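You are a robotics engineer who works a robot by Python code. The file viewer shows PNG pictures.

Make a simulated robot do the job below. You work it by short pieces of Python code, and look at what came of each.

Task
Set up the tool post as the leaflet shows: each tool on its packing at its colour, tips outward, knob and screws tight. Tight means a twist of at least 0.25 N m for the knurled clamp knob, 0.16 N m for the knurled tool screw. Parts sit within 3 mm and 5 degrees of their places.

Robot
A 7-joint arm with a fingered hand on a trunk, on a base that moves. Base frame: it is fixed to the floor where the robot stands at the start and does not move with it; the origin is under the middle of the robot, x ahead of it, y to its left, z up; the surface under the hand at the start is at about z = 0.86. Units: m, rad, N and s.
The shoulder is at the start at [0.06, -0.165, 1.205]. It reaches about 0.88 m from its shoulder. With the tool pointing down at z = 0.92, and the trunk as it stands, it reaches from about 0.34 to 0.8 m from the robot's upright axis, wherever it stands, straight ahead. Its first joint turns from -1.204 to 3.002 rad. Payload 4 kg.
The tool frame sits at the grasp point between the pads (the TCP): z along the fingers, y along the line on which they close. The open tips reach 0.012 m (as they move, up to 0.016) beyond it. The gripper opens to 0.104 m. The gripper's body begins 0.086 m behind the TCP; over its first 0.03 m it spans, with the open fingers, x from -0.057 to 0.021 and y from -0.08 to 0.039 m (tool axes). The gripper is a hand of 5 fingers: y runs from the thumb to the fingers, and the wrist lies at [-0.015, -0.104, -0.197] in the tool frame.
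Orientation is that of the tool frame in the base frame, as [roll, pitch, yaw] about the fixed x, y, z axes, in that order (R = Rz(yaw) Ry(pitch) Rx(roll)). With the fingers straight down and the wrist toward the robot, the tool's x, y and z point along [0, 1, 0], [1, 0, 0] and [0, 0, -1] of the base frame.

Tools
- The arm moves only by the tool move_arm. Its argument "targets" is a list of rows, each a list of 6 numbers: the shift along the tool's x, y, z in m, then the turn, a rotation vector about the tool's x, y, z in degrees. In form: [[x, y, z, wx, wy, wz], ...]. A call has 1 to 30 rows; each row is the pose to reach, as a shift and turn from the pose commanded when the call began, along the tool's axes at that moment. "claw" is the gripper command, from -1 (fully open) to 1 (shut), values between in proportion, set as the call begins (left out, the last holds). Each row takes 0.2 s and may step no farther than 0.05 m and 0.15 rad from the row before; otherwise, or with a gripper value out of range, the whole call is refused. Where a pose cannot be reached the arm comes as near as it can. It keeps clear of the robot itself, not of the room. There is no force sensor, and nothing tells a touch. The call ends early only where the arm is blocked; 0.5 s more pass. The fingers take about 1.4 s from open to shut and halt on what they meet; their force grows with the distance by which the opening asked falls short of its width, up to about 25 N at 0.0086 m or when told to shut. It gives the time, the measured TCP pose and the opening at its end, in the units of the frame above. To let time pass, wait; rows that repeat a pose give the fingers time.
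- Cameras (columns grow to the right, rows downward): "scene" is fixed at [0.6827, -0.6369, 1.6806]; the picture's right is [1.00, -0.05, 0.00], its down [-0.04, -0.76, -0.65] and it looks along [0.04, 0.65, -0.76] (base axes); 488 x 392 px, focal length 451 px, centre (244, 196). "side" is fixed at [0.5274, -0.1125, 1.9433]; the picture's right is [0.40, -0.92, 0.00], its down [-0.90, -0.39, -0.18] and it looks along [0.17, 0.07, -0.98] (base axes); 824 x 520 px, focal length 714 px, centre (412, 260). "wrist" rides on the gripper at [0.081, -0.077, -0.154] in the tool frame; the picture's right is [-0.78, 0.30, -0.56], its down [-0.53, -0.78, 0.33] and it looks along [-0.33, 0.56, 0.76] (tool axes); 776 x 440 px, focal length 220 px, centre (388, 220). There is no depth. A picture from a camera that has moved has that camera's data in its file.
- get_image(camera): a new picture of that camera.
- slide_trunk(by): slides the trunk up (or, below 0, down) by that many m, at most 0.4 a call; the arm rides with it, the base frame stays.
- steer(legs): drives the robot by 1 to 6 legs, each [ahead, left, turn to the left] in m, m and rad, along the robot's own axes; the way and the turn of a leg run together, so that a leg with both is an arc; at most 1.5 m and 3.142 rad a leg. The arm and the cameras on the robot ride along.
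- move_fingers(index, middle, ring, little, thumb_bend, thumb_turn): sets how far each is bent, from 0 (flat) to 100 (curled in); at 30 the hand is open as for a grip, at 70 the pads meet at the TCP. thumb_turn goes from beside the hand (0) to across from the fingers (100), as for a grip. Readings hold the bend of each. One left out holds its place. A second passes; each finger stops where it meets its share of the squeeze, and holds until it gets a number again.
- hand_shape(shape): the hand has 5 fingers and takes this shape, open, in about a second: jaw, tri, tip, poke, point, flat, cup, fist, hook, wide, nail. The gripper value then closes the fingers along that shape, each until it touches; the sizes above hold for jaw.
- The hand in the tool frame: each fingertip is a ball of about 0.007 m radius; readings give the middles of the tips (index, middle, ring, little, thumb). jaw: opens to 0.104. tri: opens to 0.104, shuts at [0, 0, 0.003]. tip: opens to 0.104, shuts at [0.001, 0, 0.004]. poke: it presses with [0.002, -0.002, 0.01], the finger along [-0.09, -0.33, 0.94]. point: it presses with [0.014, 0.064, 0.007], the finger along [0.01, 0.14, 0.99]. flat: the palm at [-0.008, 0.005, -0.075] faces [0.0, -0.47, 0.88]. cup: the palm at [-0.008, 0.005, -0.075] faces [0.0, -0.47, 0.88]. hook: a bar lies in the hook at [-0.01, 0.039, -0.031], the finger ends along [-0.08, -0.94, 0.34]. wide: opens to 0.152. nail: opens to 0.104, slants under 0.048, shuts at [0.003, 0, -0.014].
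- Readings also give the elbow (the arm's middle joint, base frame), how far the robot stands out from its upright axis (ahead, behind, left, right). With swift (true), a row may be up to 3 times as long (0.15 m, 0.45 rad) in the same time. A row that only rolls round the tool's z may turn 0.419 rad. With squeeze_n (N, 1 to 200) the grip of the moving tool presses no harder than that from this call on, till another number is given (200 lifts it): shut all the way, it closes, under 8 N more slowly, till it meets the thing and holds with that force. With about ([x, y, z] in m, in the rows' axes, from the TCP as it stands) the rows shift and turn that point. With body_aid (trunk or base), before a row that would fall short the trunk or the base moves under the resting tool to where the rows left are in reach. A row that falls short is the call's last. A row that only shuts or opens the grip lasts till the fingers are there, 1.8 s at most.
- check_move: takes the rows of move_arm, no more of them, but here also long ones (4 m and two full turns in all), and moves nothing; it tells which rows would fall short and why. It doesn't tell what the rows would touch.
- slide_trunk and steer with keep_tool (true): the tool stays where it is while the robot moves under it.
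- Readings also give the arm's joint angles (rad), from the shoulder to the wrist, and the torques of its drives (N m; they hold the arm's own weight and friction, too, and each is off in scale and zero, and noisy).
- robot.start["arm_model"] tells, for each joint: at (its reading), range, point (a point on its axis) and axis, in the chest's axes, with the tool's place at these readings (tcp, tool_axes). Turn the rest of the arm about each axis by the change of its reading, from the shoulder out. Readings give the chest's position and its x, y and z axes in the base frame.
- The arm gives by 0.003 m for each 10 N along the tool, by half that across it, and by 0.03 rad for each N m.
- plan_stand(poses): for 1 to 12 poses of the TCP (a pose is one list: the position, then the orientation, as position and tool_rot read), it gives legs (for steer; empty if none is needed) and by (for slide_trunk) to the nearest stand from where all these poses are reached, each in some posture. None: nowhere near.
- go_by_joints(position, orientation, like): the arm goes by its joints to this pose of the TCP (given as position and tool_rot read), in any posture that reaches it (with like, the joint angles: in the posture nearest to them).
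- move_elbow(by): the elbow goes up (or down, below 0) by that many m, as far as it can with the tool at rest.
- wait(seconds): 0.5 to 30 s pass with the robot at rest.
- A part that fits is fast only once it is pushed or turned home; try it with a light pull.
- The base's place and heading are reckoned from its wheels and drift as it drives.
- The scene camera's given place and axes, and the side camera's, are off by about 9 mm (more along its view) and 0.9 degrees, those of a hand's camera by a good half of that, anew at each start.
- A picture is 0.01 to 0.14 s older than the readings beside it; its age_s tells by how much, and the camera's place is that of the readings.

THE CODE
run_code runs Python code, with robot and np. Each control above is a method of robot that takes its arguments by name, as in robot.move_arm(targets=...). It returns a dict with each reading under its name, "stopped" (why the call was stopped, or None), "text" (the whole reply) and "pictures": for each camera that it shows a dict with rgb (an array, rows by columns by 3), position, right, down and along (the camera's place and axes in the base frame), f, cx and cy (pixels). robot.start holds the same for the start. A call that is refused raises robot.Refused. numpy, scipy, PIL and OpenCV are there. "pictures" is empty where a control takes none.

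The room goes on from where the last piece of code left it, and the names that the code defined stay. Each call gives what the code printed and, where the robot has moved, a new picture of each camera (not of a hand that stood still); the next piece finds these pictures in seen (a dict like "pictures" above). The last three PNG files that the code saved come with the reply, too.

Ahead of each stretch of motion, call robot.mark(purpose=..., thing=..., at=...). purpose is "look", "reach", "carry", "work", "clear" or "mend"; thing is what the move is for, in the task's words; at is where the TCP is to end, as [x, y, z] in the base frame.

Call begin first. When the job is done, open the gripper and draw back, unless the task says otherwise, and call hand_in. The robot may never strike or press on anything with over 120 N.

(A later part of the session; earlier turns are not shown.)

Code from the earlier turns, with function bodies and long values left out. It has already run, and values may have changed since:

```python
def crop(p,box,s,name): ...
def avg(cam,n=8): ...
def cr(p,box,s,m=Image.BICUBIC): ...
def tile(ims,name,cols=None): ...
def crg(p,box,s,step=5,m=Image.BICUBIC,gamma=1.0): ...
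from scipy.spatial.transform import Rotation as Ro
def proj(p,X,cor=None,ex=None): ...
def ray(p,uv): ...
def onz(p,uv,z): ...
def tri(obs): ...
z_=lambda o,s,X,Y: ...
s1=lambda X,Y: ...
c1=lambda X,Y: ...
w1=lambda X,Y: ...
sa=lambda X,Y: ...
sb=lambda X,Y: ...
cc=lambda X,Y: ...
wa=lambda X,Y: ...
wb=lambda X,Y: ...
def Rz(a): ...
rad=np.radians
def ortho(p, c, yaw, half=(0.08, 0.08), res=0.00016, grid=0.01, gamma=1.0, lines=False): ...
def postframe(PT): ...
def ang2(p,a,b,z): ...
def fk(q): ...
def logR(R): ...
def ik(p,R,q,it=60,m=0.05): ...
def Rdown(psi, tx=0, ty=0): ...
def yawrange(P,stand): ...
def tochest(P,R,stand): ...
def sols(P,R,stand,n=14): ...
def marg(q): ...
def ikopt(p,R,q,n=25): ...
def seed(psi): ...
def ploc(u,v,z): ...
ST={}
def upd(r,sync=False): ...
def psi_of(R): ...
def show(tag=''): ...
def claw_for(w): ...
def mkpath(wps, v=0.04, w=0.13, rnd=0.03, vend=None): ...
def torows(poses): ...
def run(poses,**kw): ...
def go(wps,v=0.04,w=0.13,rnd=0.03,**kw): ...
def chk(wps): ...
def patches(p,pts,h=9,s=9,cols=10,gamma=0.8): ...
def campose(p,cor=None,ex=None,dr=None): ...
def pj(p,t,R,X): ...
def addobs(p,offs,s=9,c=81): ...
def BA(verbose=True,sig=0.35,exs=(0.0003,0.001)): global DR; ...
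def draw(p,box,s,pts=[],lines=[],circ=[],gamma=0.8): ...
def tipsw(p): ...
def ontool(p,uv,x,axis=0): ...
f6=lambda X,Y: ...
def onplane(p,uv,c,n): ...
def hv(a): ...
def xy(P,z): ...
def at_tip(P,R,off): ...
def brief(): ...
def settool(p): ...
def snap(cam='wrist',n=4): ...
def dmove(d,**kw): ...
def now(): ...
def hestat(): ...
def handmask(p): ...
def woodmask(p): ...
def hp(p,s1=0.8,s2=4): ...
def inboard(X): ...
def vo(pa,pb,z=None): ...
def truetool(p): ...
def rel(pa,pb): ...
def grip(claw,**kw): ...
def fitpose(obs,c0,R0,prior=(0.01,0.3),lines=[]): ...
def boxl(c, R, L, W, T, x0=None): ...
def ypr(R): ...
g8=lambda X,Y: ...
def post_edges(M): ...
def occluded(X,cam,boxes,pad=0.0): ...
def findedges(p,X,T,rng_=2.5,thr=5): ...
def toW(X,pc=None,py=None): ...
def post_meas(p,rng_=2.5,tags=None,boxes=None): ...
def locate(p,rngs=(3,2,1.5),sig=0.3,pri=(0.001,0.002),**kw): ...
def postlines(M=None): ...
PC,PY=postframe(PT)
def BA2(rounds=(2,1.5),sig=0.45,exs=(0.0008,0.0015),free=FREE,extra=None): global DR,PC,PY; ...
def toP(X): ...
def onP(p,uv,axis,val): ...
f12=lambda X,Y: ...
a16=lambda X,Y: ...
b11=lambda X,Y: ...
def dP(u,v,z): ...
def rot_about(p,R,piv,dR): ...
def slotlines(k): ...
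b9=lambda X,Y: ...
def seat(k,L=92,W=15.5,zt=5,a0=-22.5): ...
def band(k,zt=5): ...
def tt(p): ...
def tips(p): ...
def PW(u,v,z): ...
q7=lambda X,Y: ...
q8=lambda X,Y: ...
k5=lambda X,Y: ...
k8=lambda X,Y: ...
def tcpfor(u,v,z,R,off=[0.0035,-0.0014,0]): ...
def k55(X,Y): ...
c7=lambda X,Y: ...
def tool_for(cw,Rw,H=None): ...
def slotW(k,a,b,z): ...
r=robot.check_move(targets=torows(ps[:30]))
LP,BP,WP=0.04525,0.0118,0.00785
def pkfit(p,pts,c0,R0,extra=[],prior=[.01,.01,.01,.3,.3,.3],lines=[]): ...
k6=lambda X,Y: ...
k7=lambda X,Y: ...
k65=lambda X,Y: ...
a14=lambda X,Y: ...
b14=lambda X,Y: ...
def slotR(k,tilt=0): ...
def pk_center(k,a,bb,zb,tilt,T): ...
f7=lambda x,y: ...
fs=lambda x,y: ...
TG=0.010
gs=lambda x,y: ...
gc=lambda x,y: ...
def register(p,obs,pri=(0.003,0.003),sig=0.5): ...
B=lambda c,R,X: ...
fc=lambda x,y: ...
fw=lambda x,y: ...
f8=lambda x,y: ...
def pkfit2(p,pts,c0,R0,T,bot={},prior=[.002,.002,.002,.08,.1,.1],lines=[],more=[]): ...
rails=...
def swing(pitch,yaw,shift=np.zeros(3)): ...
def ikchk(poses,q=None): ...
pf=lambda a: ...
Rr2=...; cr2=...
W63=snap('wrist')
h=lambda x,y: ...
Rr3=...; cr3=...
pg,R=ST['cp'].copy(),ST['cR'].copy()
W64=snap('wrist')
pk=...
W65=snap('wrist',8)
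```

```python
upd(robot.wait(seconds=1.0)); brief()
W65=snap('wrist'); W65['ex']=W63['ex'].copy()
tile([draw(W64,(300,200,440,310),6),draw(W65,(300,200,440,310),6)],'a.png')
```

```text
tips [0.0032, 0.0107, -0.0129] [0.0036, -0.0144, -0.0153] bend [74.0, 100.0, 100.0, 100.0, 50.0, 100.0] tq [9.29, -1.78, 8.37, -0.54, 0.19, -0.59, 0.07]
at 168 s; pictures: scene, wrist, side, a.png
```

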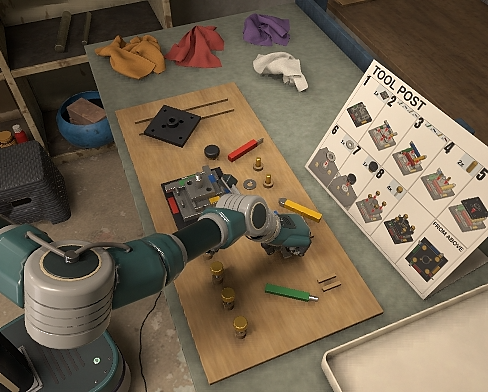

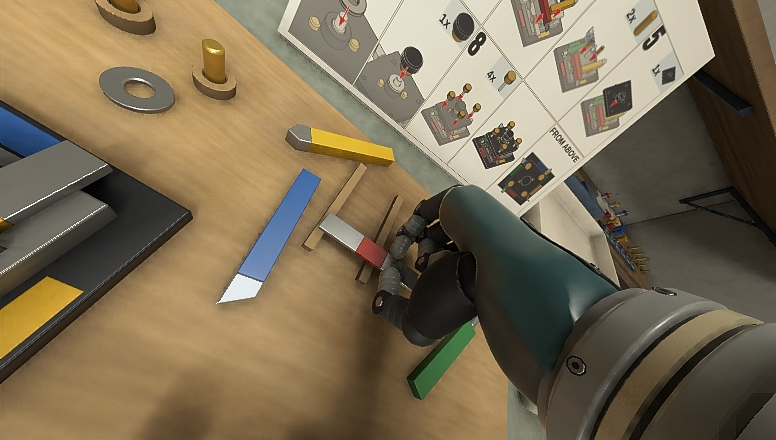

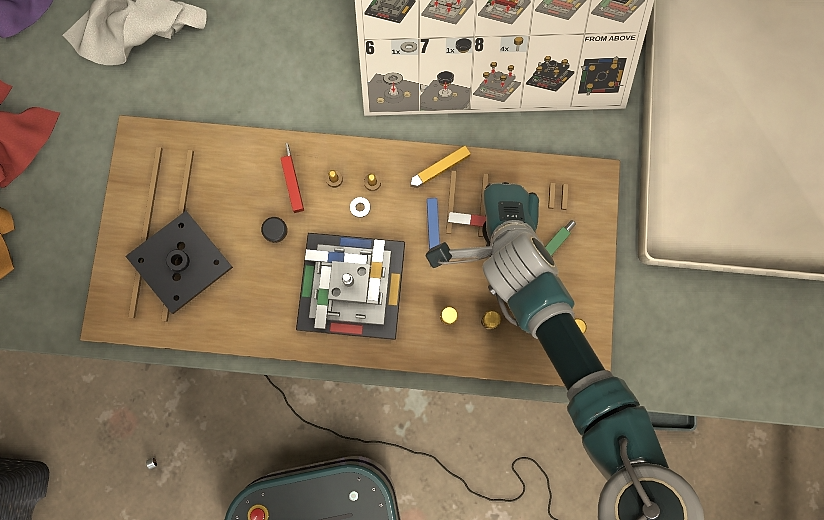

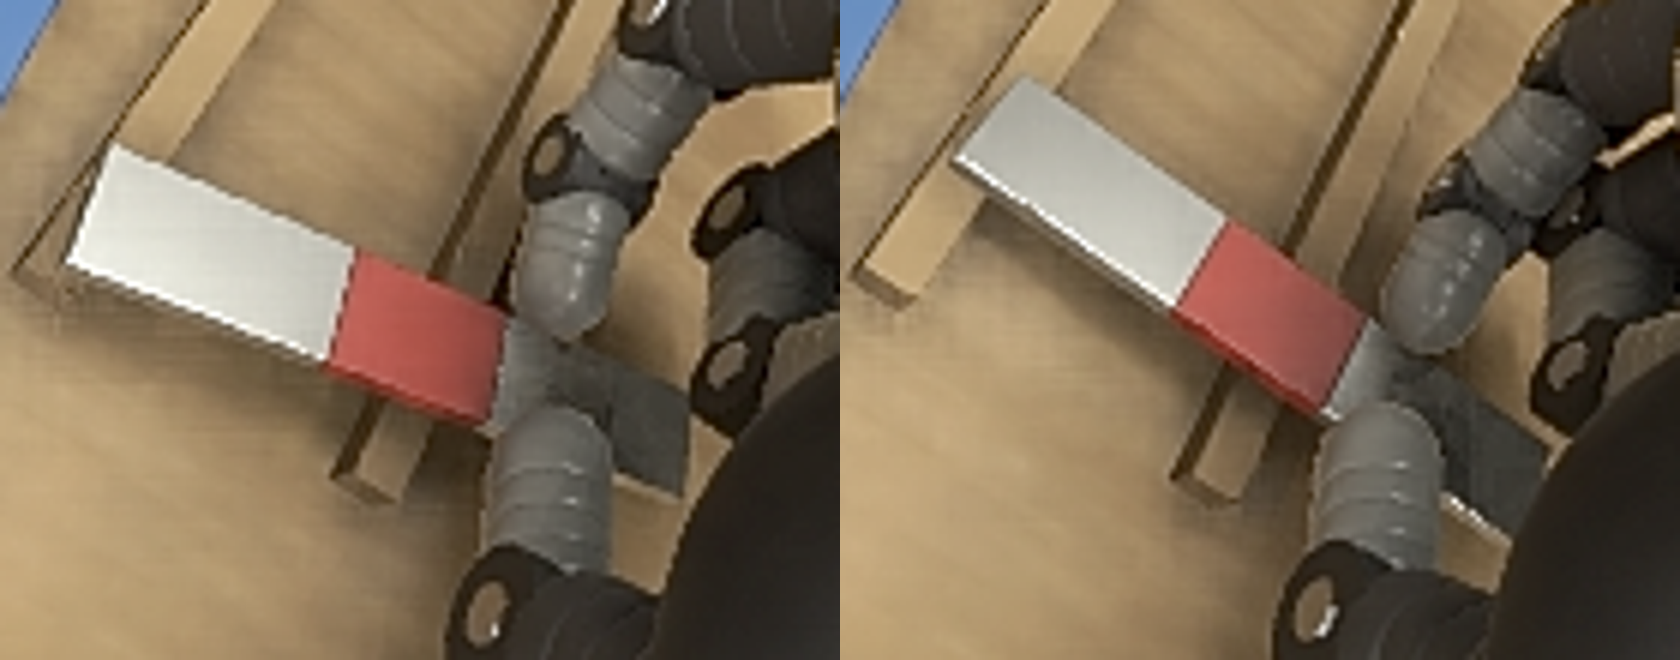

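```python
h=lambda x,y:(300+(x-840)/6,200+y/6)
pk={k:h(*v) for k,v in {'bL':(1027,76),'bR':(953,160),'1L':(1228,219),'1R':(1175,308),'2L':(1368,318),'2R':(1323,408)}.items()}
cr4,Rr4=pkfit2(W65,pk,cr3+[0,0,0.007],Rr3,0.003,prior=[.003,.003,.003,.1,.1,.2])
tp,tR=truetool(W65)
HOLD=(tR.T@(cr4-tp), Ro.from_euler('ZYX',[np.pi+np.arctan2(-(tR.T@Rr4)[1,0],-(tR.T@Rr4)[0,0]),0,np.pi]).as_matrix()); print(HOLD,tR.T@Rr4)
cw,Rw=pk_center(2,36.6,-20.5,1+26,10,0.003)
p,R=tool_for(cw,Rw); OFF=np.array([-0.001,0.0,0.0008]); p=p-OFF
print(toP(p),psi_of(R),R[:,2])
p0=ST['cp'].copy()
path=mkpath([(p0+dP(-3,0,45),ST['cR']),(PW(20,-115,62),Rdown(18,0,-5)),(p+dP(0,-22,14),R),(p,R)],v=0.03,rnd=0.025)
ikchk(path)
```

```text
res [-0.5 -0.   0.3 -0.2  0.3  0.1 -0.1  0.1  0.1 -0.2 -0.1  0.2] sd mm [0.5 0.2 0.8] deg [1.8 1.5 0.8]
  centre [ 114.9 -182.9   -8.8] ypr [-77.41  -8.68  -1.58] butt [ 118.3 -138.3  -15.6] buttbot [ 118.2 -138.8  -18.6] tail [ 111.6 -227.5   -2. ] | tool: centre [20.9  0.7 -5.9] axis [-0.98  -0.132 -0.15 ]
  tips in bar frame [[17.0, 12.1, 4.9], [20.3, -12.9, 6.0]]
(array([ 0.0209,  0.0007, -0.0059]), array([[-0.9911, -0.1333, -0.    ],
       [-0.1333,  0.9911,  0.    ],
       [ 0.    ,  0.    , -1.    ]])) [[-0.9798 -0.1377  0.1449]
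 [-0.1318  0.99    0.0497]
 [-0.1503  0.0296 -0.9882]]
[-33.5683 -45.3124  34.8181] 24.41511530633417 [ 0.0504 -0.1662 -0.9848]
ik [(True, np.float64(0.55)), (True, np.float64(0.54)), (True, np.float64(0.64)), (True, np.float64(0.65)), (True, np.float64(0.55)), (True, np.float64(0.45)), (True, np.float64(0.37)), (True, np.float64(0.29)), (True, np.float64(0.25)), (True, np.float64(0.26))] (True, np.float64(0.26)) [ 1.45  1.27 -1.7   2.25 -2.41  1.33 -1.91]
at 168 s; pictures: none, as the robot has not moved
```

```python
R=ST['cR']; p0=ST['cp'].copy(); z0=0.8755
pl=p0+dP(0,5.0,0); pl[2]=z0
robot.mark(purpose='mend',thing='red packing',at=[float(x) for x in pl])
run([(np.r_[p0[:2],0.880],R),(np.r_[(p0+dP(0,1.5,0))[:2],0.8772],R),(np.r_[pl[:2],0.8768],R),(pl,R)]); show(); brief()
pc_=pl+dP(1.2,17,0); R2=Rdown(15.5)
run([(pl,R),(pl,R),(pl+[0,0,0.005],R),((pl+pc_)/2+[0,0,0.006],Rdown(18)),(pc_+[0,0,0.005],R2)],claw=claw_for(0.024),squeeze_n=6); show(); brief()
W66=snap('wrist'); S=snap('side')
tile([draw(W66,(320,160,460,310),7,lines=rails)],'a.png')
```

```text
t 168.6 p [ 0.7995 -0.1408  0.8775] psi 20.3 err mm [0.4 0.3 2. ] deg [-0.03 -0.    0.09] w 0.0079 stop None q [1.754, 1.299, -2.196, 1.557, -2.019, 0.588, -2.335]
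   tips [0.0032, 0.0107, -0.0129] [0.0036, -0.0144, -0.0153] bend [74.0, 100.0, 100.0, 100.0, 50.0, 100.0] tq [9.02, -1.72, 8.33, -0.74, 0.06, -0.62, 0.0]
 t 170.9 p [ 0.7928 -0.124   0.8816] psi 15.8 err mm [-2.6  0.5  1.1] deg [-0.09  0.06 -0.27] w 0.0238 stop None q [1.747, 1.271, -2.171, 1.597, -2.117, 0.672, -2.15]
   tips [0.0016, 0.0194, -0.0138] [0.0023, -0.0199, -0.0149] bend [71.0, 93.0, 95.0, 96.0, 50.0, 100.0] tq [9.76, -0.62, 7.89, -0.76, 0.11, -0.44, -0.02]
at 171 s; pictures: scene, wrist, side, a.png
```

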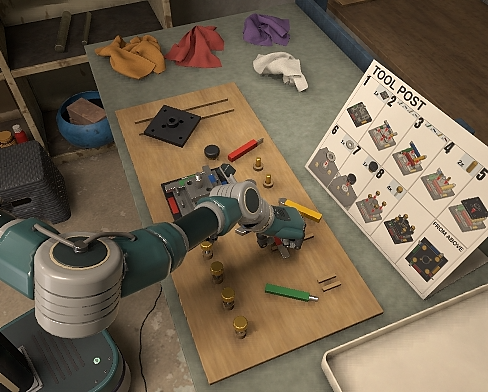

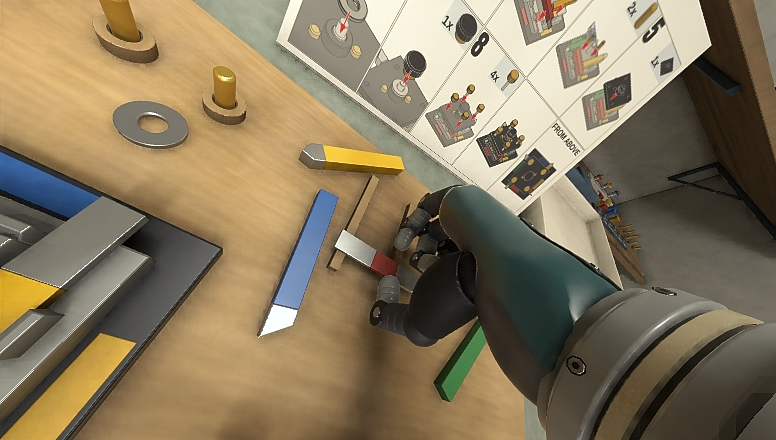

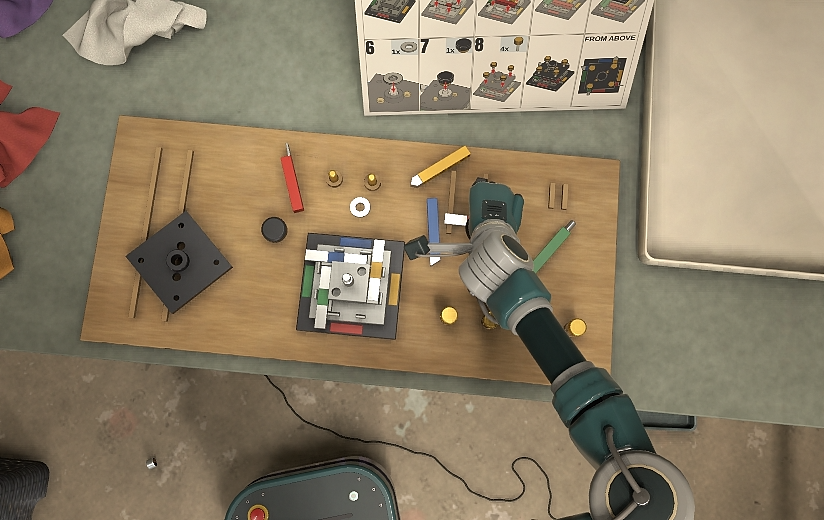

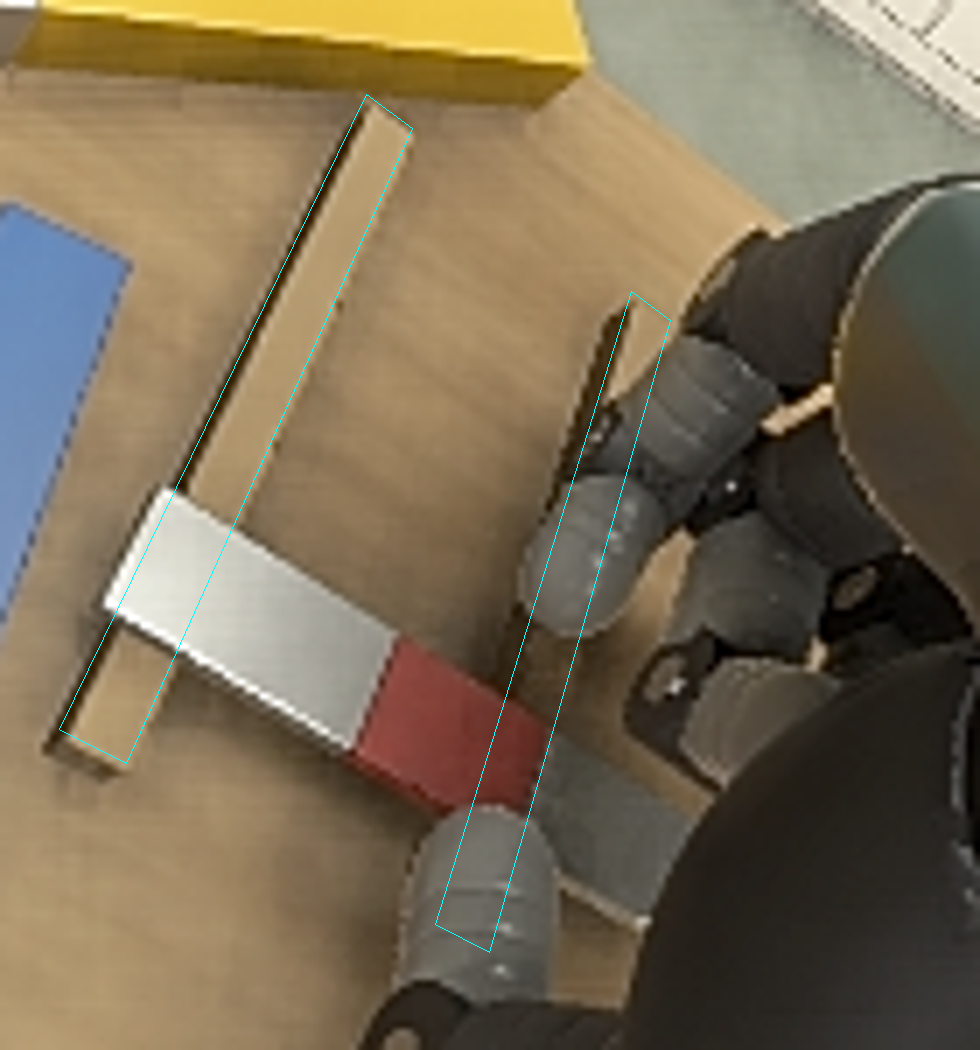

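```python
h=lambda x,y:(320+x/7,160+y/7)
register(W66,[(PW(193,-135,-17),h(371,100)),(PW(193,-143,-17),h(415,135)),(PW(94.5,-135,-17),h(66,736)),(PW(94.5,-143,-17),h(131,769)),(PW(193,-184.5,-17),h(635,299))],pri=(0.002,0.001))
tp,tR=tt(W66)
cr5,Rr5=pkfit2(W66,{'bL':h(166,484),'bR':h(103,603),'1L':h(402,632),'1R':h(355,750),'2L':h(553,727)},cr3+dP(2,4,-1),Rz(PY-np.pi/2-rad(3)),0.003,prior=[.005,.005,.001,.005,.005,.1],lines=[(W66,[0,-WP,0],[LP,-WP,0],h(640,915)),(W66,[0,WP,0],[LP,WP,0],h(690,820))])
print(np.round(toP(tips(W66))[[0,4]],1))
```

```text
reg res [-0.1  0.2  0.1 -0.  -0.  -0.   0.1  0.1 -0.1 -0.3] ex [-0.5 -0.8 -0.4  0.1 -0.  -0.1]
true [ 0.7925 -0.1243  0.8822] psi 15.73 true-cmd mm [-2.8  0.2  1.7] deg [ 0.01  0.11 -0.23]
  res [-0.   0.1  0.2 -0.2 -0.1  0.1  0.1  0.1 -0.3  0.1 -0.4  0.6] sd mm [0.4 0.2 0.7] deg [0.3 0.3 0.3]
  centre [ 114.6 -177.   -13.2] ypr [-74.59  -0.02  -0.  ] butt [ 115.7 -131.7  -13.2] buttbot [ 115.7 -131.7  -16.2] tail [ 113.4 -222.2  -13.1] | tool: centre [ 4.3 -2.  -2.7] axis [-1.    -0.005 -0.002]
  tips in bar frame [[2.6, 21.4, 11.1], [2.1, -17.9, 12.2]]
[[ 135.9 -180.1   -2.1]
 [  96.6 -178.6   -1. ]]
at 171 s; pictures: none, as the robot has not moved
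```

```python
R=ST['cR']; pg=ST['cp']+dP(0,1.0,0); pg[2]=0.8733
robot.mark(purpose='reach',thing='red packing',at=[float(x) for x in pg])
run([(pg+[0,0,0.003],R),(pg,R)]); 
run([(pg,R)]*6,claw=1,squeeze_n=6); show(); brief()
robot.mark(purpose='carry',thing='red packing',at=[float(x) for x in pg+[0,0,0.02]])
run([(pg+[0,0,z],R) for z in (0.003,0.008,0.014,0.018,0.02)]); show(); brief()
W67=snap('wrist'); W67['ex']=W66['ex'].copy()
tile([draw(W67,(310,200,450,320),8)],'a.png')
```

```text
t 174.5 p [ 0.7955 -0.1233  0.8751] psi 15.7 err mm [0.4 0.2 1.8] deg [-0.03  0.29 -0.21] w 0.0103 stop None q [1.728, 1.26, -2.173, 1.587, -2.131, 0.654, -2.133]
   tips [0.0034, 0.0115, -0.0127] [0.003, -0.0145, -0.0152] bend [74.0, 100.0, 100.0, 100.0, 50.0, 100.0] tq [8.97, -1.17, 7.32, -1.6, 0.05, -0.45, -0.08]
 t 175.7 p [ 0.7945 -0.124   0.8931] psi 15.7 err mm [-0.6 -0.5 -0.2] deg [ 0.03  0.17 -0.21] w 0.0101 stop None q [1.765, 1.279, -2.155, 1.607, -2.096, 0.698, -2.176]
   tips [0.0034, 0.0115, -0.0127] [0.003, -0.0145, -0.0152] bend [74.0, 100.0, 100.0, 100.0, 50.0, 100.0] tq [10.59, -1.8, 8.37, -0.57, 0.12, -0.43, 0.0]
at 176 s; pictures: scene, wrist, side, a.png
```

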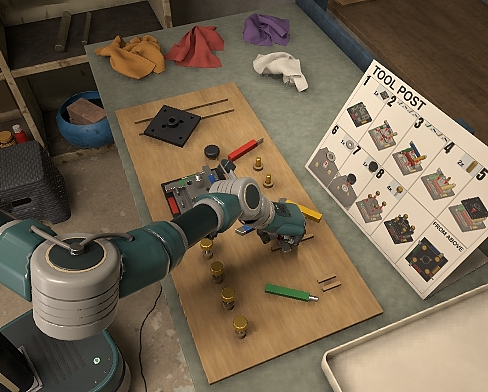

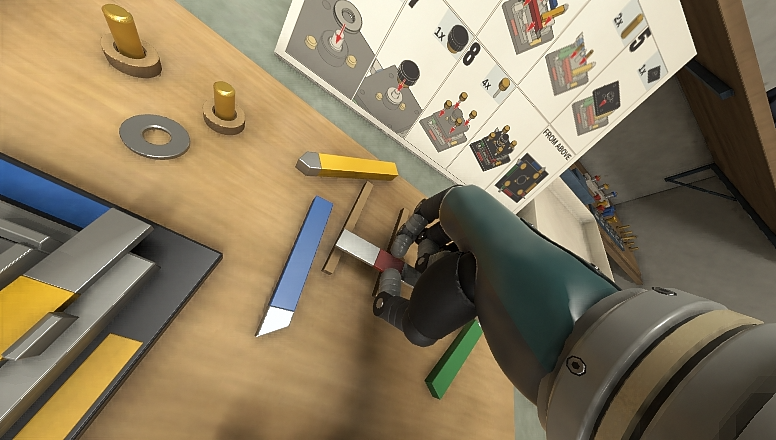

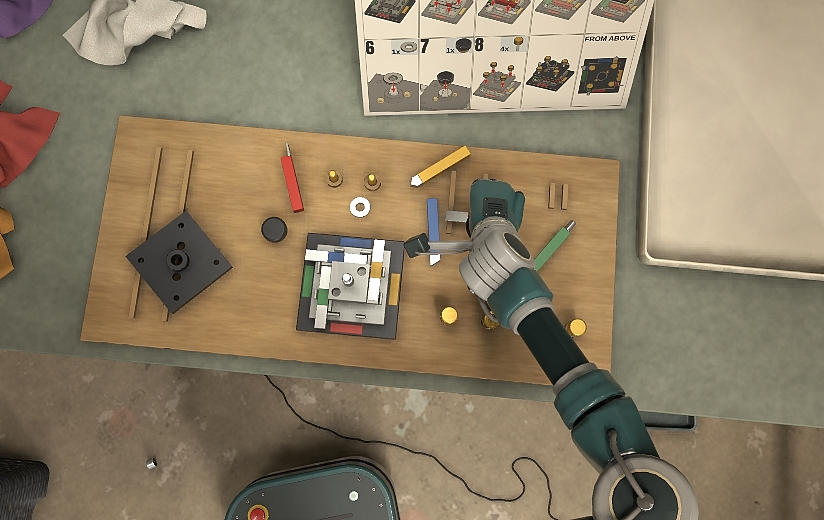

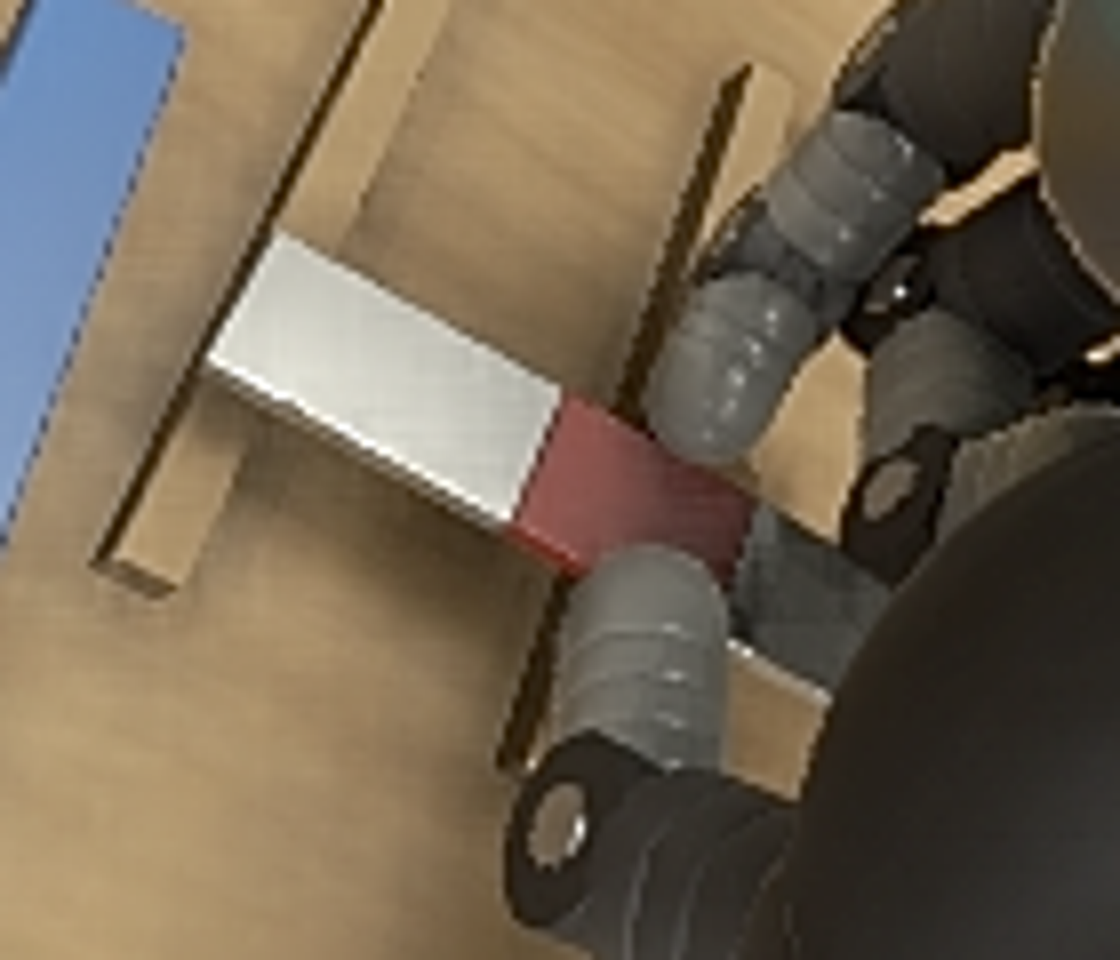

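```python
h=lambda x,y:(310+x/8,200+y/8)
cr6,Rr6=pkfit2(W67,{'bL':h(280,229),'bR':h(207,355),'1L':h(565,388),'1R':h(510,524),'2L':h(759,496)},cr5+[0,0,0.018],Rr5,0.003,prior=[.002,.002,.002,.1,.15,.1],lines=[(W67,[0,-WP,0],[LP,-WP,0],h(820,692)),(W67,[0,WP,0],[LP,WP,0],h(835,543))])
```

```text
res [-0.1 -0.2 -0.1  0.2  0.2  0.2  0.1 -0.1 -0.2  0.2  0.   0.1] sd mm [0.5 0.3 0.9] deg [2.  1.6 0.8]
  centre [ 117.8 -176.8    5.2] ypr [-76.5   -9.63  -0.2 ] butt [ 120.4 -132.2   -2.4] buttbot [ 120.3 -132.7   -5.4] tail [ 115.1 -221.3   12.7] | tool: centre [ 4.4 -1.7 -9.3] axis [-0.985 -0.038 -0.168]
  tips in bar frame [[1.1, 13.2, 3.3], [2.9, -12.7, 5.4]]
at 176 s; pictures: none, as the robot has not moved
```

```python
upd(robot.wait(seconds=1.0)); brief()
W68=snap('wrist'); W68['ex']=W66['ex'].copy()
tile([draw(W67,(320,210,440,300),8),draw(W68,(320,210,440,300),8)],'a.png')
```

```text
tips [0.0034, 0.0115, -0.0127] [0.0009, -0.0155, -0.0148] bend [74.0, 100.0, 100.0, 100.0, 50.0, 100.0] tq [10.59, -1.4, 8.37, -0.56, 0.06, -0.52, 0.03]
at 177 s; pictures: scene, wrist, side, a.png
```

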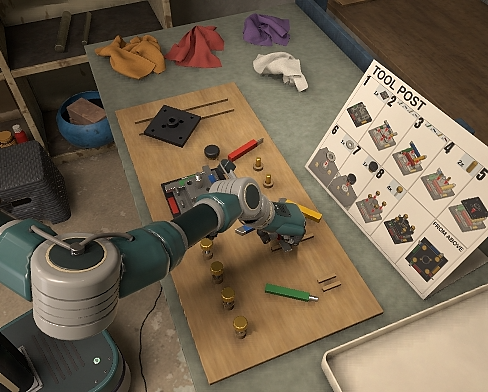

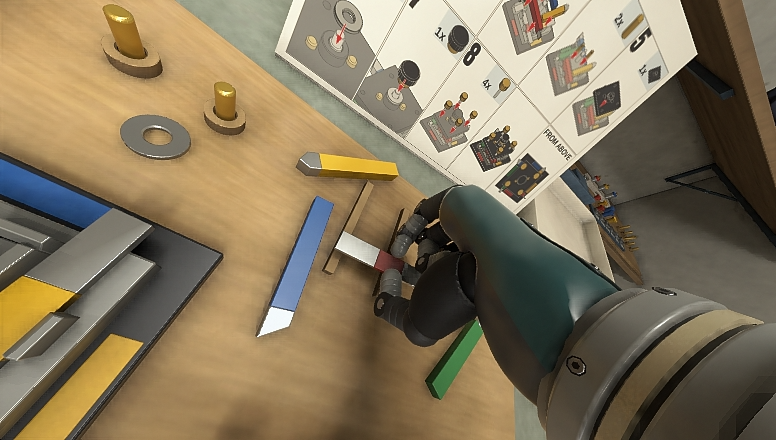

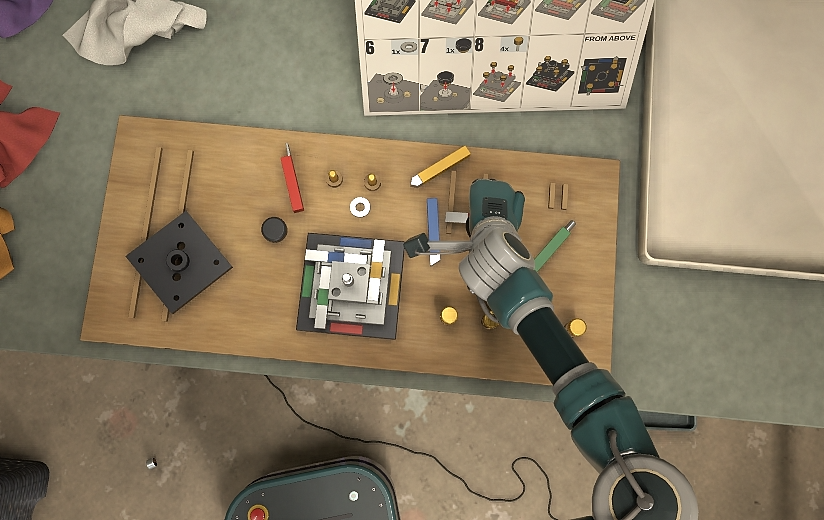

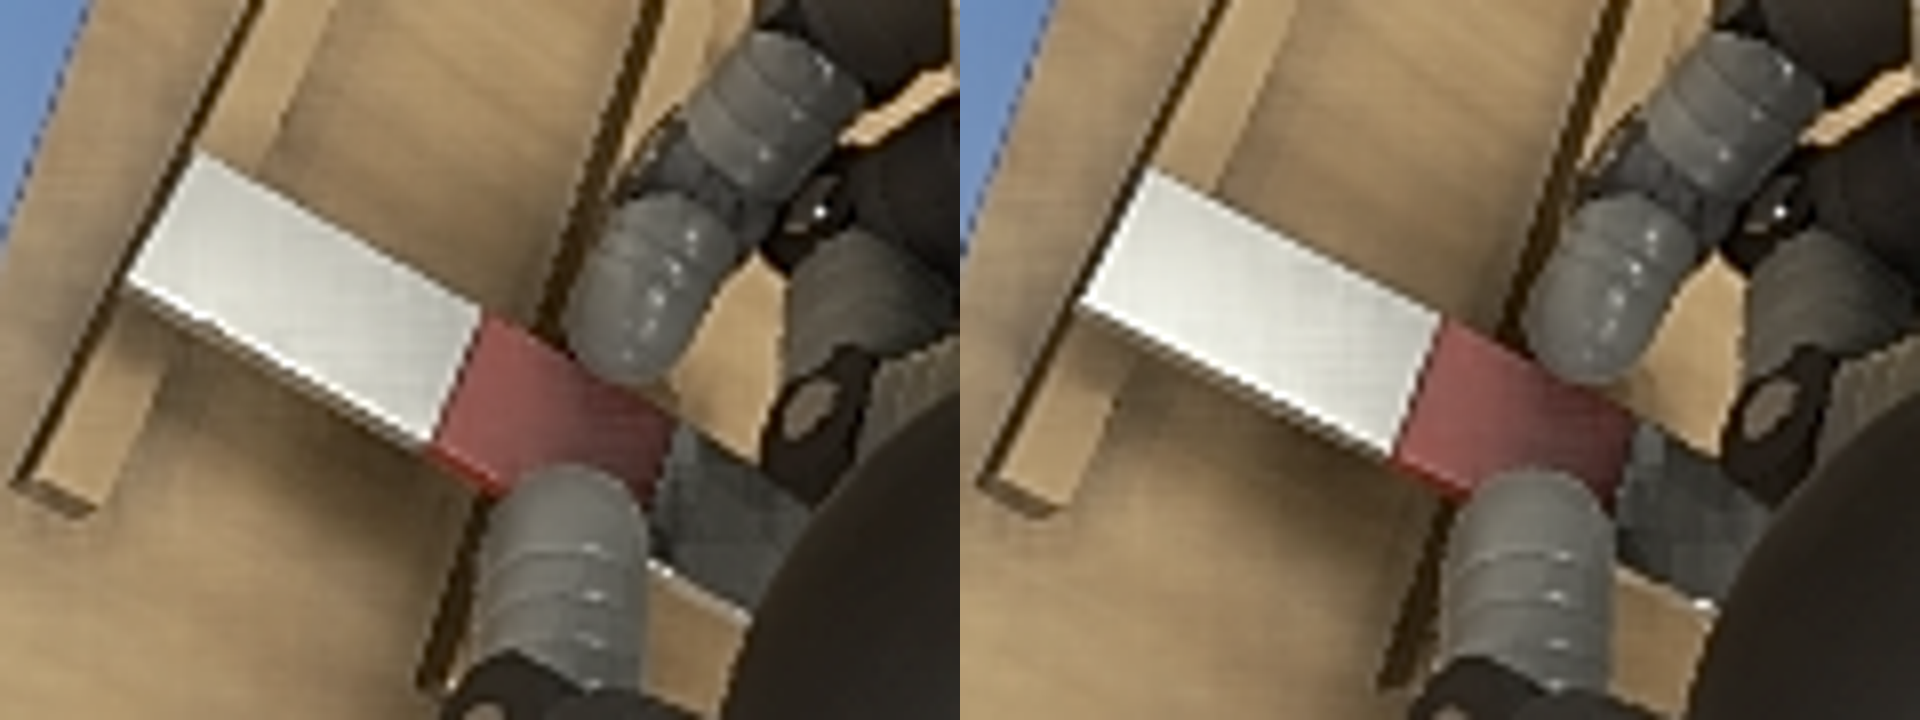

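```python
h=lambda x,y:(320+(x-960)/8,210+y/8)
cr6,Rr6=pkfit2(W68,{'bL':h(1148,168),'bR':h(1081,297),'1L':h(1442,318),'1R':h(1392,454),'2L':h(1637,417)},cr6,Rr6,0.003,prior=[.002,.002,.001,.05,.03,.1],lines=[(W68,[0,-WP,0],[LP,-WP,0],h(1700,603))])
tp,tR=truetool(W68); HOLD=(tR.T@(cr6-tp),tR.T@Rr6)
Rw=slotR(2,13); cw=slotW(2,36.6,35.5,27+45.25*np.sin(rad(13))+3)
p,R=tool_for(cw,Rw); OFF=np.array([-0.0012,0.0,0.0008]); p=p-OFF
print(toP(p),psi_of(R),R[:,2])
p0=ST['cp'].copy()
path=mkpath([(p0+dP(-3,0,35),ST['cR']),(PW(25,-110,58),Rdown(17,0,-2)),(p+dP(0,-18,14),R),(p,R)],v=0.028,rnd=0.025)
if ikchk(path):
    robot.mark(purpose='carry',thing='red packing',at=[float(x) for x in p])
    run(path); show(); brief()
    W69=snap('wrist'); locate(W69,pri=(0.001,0.0015)); tp,tR=tt(W69)
    tile([draw(W69,(280,190,460,330),7,lines=boxl(tp+tR@HOLD[0],tR@HOLD[1],2*LP,2*WP,TG)[:1]+slotlines(2))],'a.png')
```

```text
res [ 0.  -0.2 -0.   0.2  0.  -0.1  0.1 -0.2 -0.   0.  -0.1] sd mm [0.4 0.2 0.7] deg [1.7 1.2 0.6]
  centre [ 117.5 -176.8    5. ] ypr [-74.23 -10.26  -1.99] butt [ 118.4 -132.2   -3.1] buttbot [ 118.2 -132.8   -6. ] tail [ 116.6 -221.3   13.1] | tool: centre [ 4.2 -2.1 -9.3] axis [-0.984  0.001 -0.179]
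  tips in bar frame [[1.4, 13.4, 3.7], [4.2, -13.6, 4.4]]
[-33.0351 -40.4173  30.3737] 17.28302089036552 [ 0.0473 -0.0349 -0.9983]
ik [(True, np.float64(0.6)), (True, np.float64(0.74)), (True, np.float64(0.71)), (True, np.float64(0.62)), (True, np.float64(0.53)), (True, np.float64(0.44)), (True, np.float64(0.35)), (True, np.float64(0.28)), (True, np.float64(0.23)), (True, np.float64(0.24))] (True, np.float64(0.24)) [ 1.39  1.3  -1.68  2.28 -2.48  1.29 -1.71]
 t 179.2 p [ 0.6087 -0.0329  0.9281] psi 17.4 err mm [ 0.1 -0.1 -0.4] deg [ 0.07  0.2  -0.12] w 0.01 stop None q [1.749, 1.264, -2.087, 2.286, -2.484, 1.22, -1.602]
   tips [0.0034, 0.0115, -0.0127] [0.0009, -0.0155, -0.0148] bend [74.0, 100.0, 100.0, 100.0, 50.0, 100.0] tq [8.72, -0.07, 7.36, 0.83, -0.34, -0.11, -0.03]
  locate n 229 med 0.19 ex [-1.2  0.4  0.   2.1  0.6  0.1]
true [ 0.6079 -0.0321  0.9278] psi 17.45 true-cmd mm [-0.7  0.7 -0.7] deg [-0.17  0.14 -0.16]
at 179 s; pictures: scene, wrist, side, a.png
```

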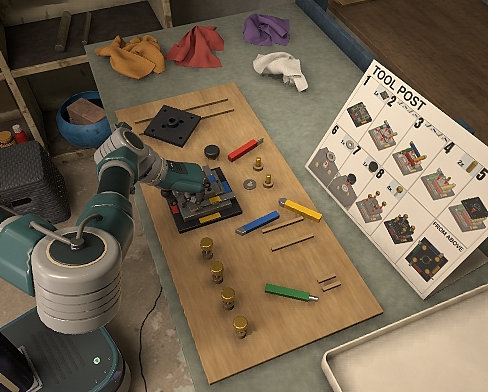

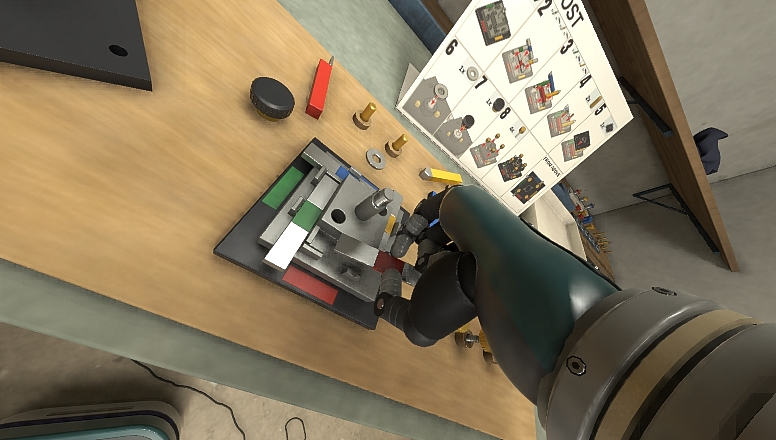

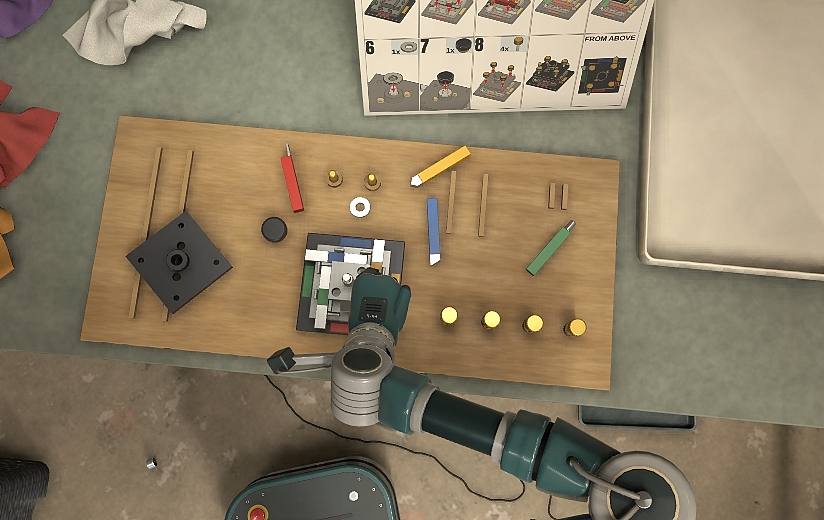

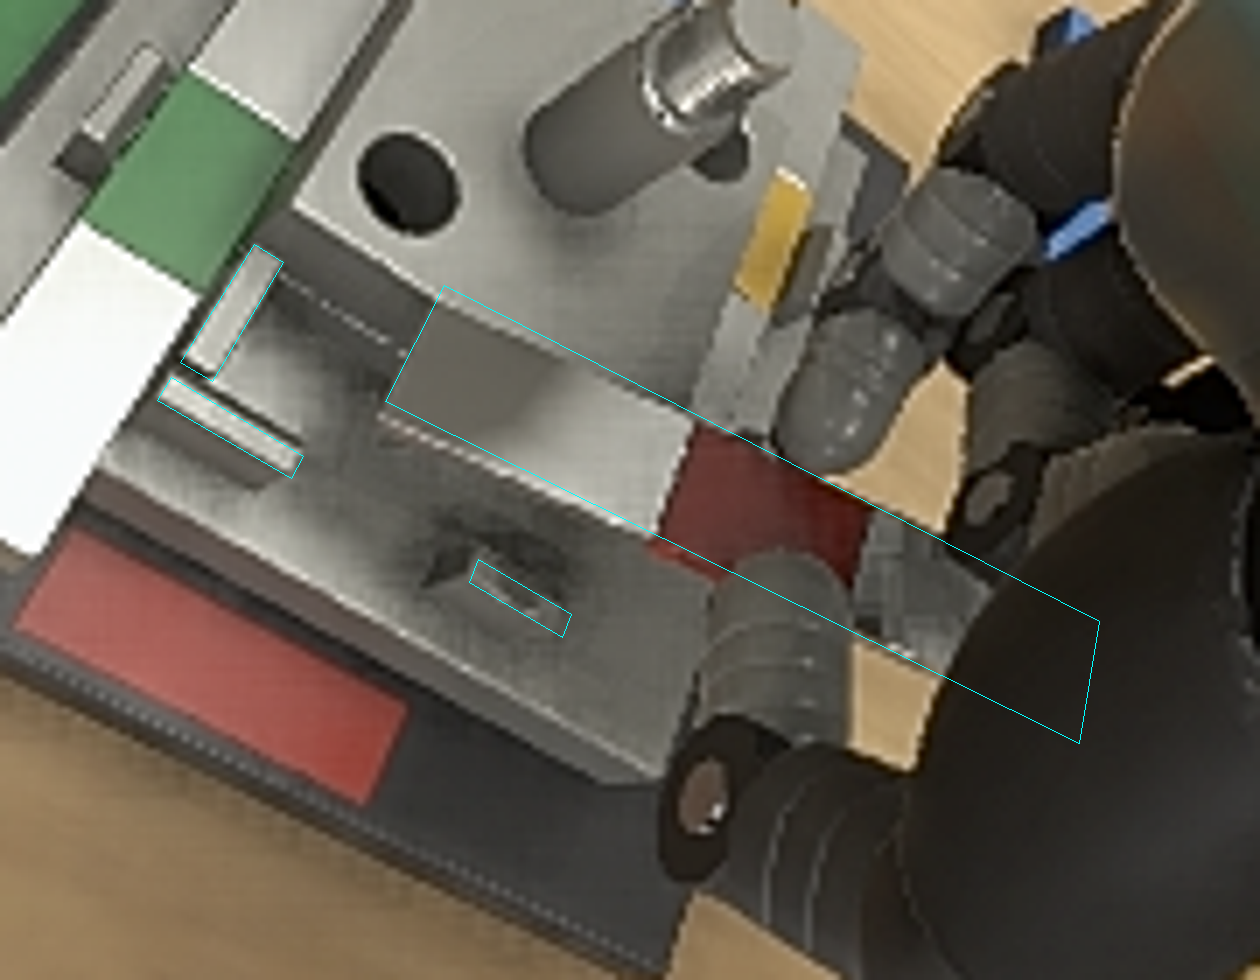

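```python
c7,R7=pkfit2(W69,{k:f7(*v) for k,v in {'bL':(436,303),'bR':(378,414),'1L':(697,419),'1R':(654,535),'2L':(869,508)}.items()},tp+tR@HOLD[0],tR@HOLD[1],0.003,prior=[.002,.002,.001,.05,.05,.1],lines=[(W69,[0,-WP,0],[LP,-WP,0],f7(900,650))])
print(np.round(toP(tips(W69))[[0,4]],1))
```

```text
res [-0.1 -0.4  0.1 -0.2 -0.2  0.5  0.1  0.5  0.2 -0.5 -0. ] sd mm [0.5 0.2 0.7] deg [1.7 1.4 0.7]
  centre [-35.9 -35.1  37.9] ypr [-72.74 -16.43  -2.11] butt [-36.2   8.3  25.1] buttbot [-36.3   7.5  22.3] tail [-35.6 -78.5  50.7] | tool: centre [ 4.1 -2.  -8.6] axis [-0.971  0.007 -0.239]
  tips in bar frame [[1.8, 13.2, 4.8], [4.5, -13.9, 4.3]]
[[-22.6 -35.5  42.6]
 [-49.6 -38.1  43.8]]
at 179 s; pictures: none, as the robot has not moved
```

```python
R=ST['cR']; p0=ST['cp'].copy(); p=p0+dP(-0.5,-1.4,-21.6)
robot.mark(purpose='carry',thing='red packing',at=[float(x) for x in p])
run([(p0+dP(-0.5,-1.0,-4),R),(p0+dP(-0.5,-1.4,-10),R),(p0+dP(-0.5,-1.4,-16),R),(p0+dP(-0.5,-1.4,-20),R),(p,R)]); show(); brief()
R2=Rdown(16.87); p2=p+dP(0,-58,12)
robot.mark(purpose='clear',thing='red packing',at=[float(x) for x in p2])
run([(p,R),(p,R),(p+dP(0,-3,7),R),(p+dP(0,-22,14),R),(p+dP(0,-46,14),R2),(p2,R2)],claw=claw_for(0.024)); show(); brief()
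W70=snap('wrist'); locate(W70,pri=(0.001,0.0015)); tp,tR=tt(W70)
tile([draw(W70,(240,150,440,310),6,lines=seat(2,90.5,15.7,3)+slotlines(2))],'a.png')
```

```text
t 180.7 p [ 0.6086 -0.0335  0.9061] psi 17.4 err mm [ 0.1  0.8 -0.8] deg [ 0.07  0.2  -0.12] w 0.01 stop None q [1.695, 1.251, -2.103, 2.264, -2.548, 1.19, -1.564]
   tips [0.0034, 0.0115, -0.0127] [0.0009, -0.0155, -0.0148] bend [74.0, 100.0, 100.0, 100.0, 50.0, 100.0] tq [8.14, 0.23, 7.25, 1.2, -0.34, -0.05, -0.04]
 t 183.3 p [ 0.6256 -0.0892  0.919 ] psi 16.7 err mm [0.2 0.6 0.1] deg [-0.09  0.29  0.19] w 0.024 stop None q [1.74, 1.48, -2.075, 2.246, -2.429, 1.063, -1.803]
   tips [0.0024, 0.0188, -0.013] [0.0017, -0.0201, -0.0149] bend [71.0, 93.0, 95.0, 96.0, 50.0, 100.0] tq [6.08, -1.12, 7.49, 1.31, -0.35, -0.22, 0.1]
  locate n 335 med 0.18 ex [ 0.1  1.  -0.8  2.4 -4.8  1.4]
true [ 0.6251 -0.0893  0.9193] psi 16.87 true-cmd mm [-0.3  0.5  0.4] deg [0.03 0.36 0.  ]
at 183 s; pictures: scene, wrist, side, a.png
```

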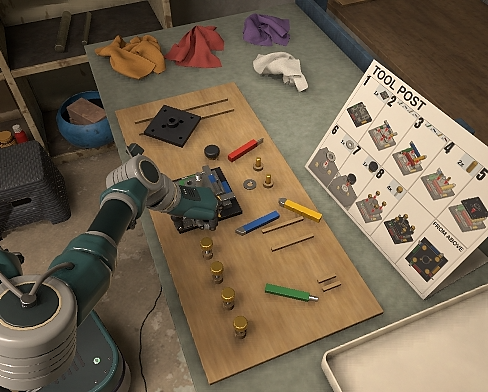

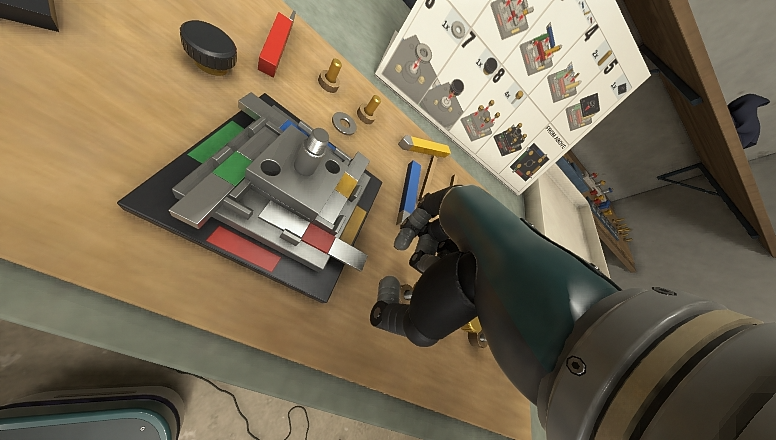

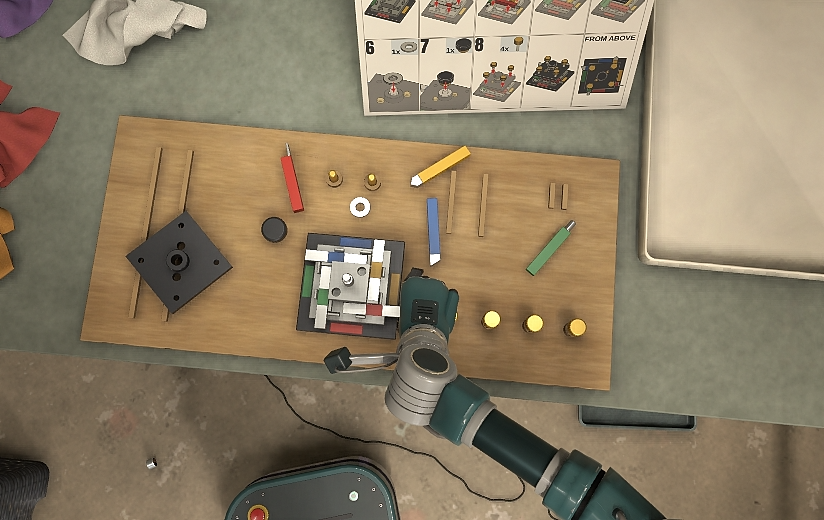

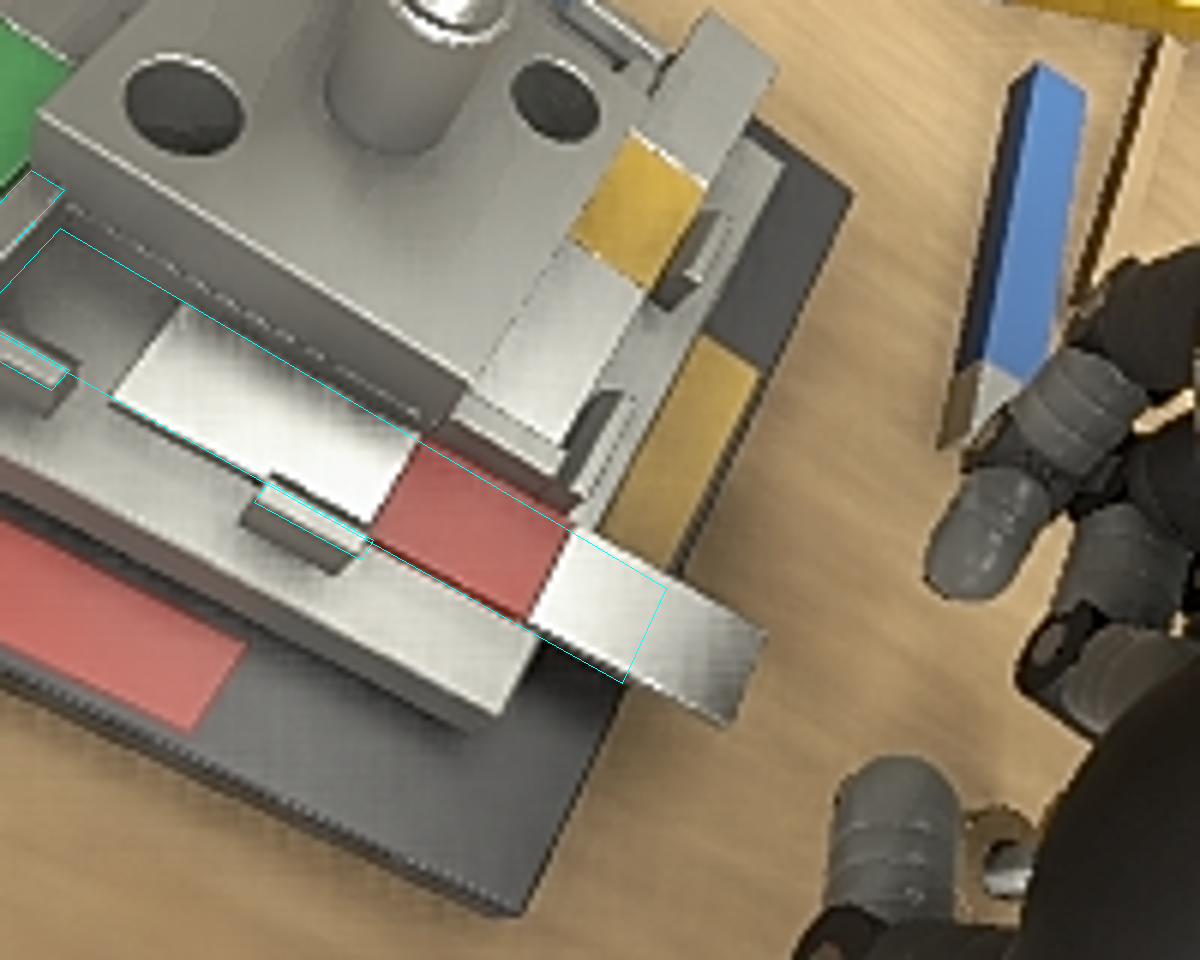

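```python
h=lambda x,y:(240+x/6,150+y/6)
print([np.round(onP(W70,h(*q),2,3),1) for q in ((768,633),(727,722),(185,302),(112,398))])
OFF=np.array([-0.0004,0.0005,0.0])
R=Rdown(16.87,0,-15); idx=np.array([0.0022,0.0192,-0.0135])
T=lambda b,z:at_tip(slotW(2,38.0,b,z),R,idx)-OFF
robot.mark(purpose='work',thing='red packing',at=[float(x) for x in T(74.6,2.5)])
path=mkpath([(T(99,14),R),(T(97,2.5),R)],v=0.012,w=0.1,rnd=0.005)+[(T(b,2.5),R) for b in (93,88,83,79,76,74.6)]
if ikchk(path):
    run(path); show(); brief()
    W71=snap('wrist'); locate(W71,pri=(0.001,0.0015)); tp,tR=tt(W71); print(np.round(toP(tips(W71))[[0,4]],1))
    tile([draw(W71,(250,130,450,290),6,lines=seat(2,90.5,15.7,3)+slotlines(2))],'a.png')
```

```text
[array([-26.3, -85.6,   3. ]), array([-41.7, -84.8,   3. ]), array([-28.5,   6.3,   3. ]), array([-44.2,   5.8,   3. ])]
ik [(True, np.float64(0.26)), (True, np.float64(0.24)), (True, np.float64(0.22)), (True, np.float64(0.22)), (True, np.float64(0.23)), (True, np.float64(0.23)), (True, np.float64(0.23)), (True, np.float64(0.23)), (True, np.float64(0.23)), (True, np.float64(0.23)), (True, np.float64(0.23))] (True, np.float64(0.23)) [ 1.49  1.26 -1.95  2.28 -2.6   1.4  -1.68]
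 t 185.8 p [ 0.6    -0.0877  0.8873] psi 15.4 err mm [ 2.6 -9.3 -0.9] deg [ 0.3  -0.13  1.45] w 0.025 stop None q [1.623, 1.239, -2.108, 2.29, -2.587, 1.403, -1.621]
   tips [0.0014, 0.0213, -0.0114] [0.0017, -0.0201, -0.0149] bend [71.0, 93.0, 95.0, 96.0, 50.0, 100.0] tq [9.34, -5.92, 9.32, 5.72, -0.33, -3.23, 0.23]
  locate n 250 med 0.25 ex [ 0.6 -1.7  0.1 -6.1 -3.4 -4.3]
true [ 0.5988 -0.0872  0.8881] psi 15.41 true-cmd mm [ 1.4 -8.8 -0.1] deg [ 0.78 -0.44  1.3 ]
[[-36.7 -85.8   0.4]
 [-78.1 -83.5   4. ]]
at 186 s; pictures: scene, wrist, side, a.png
```

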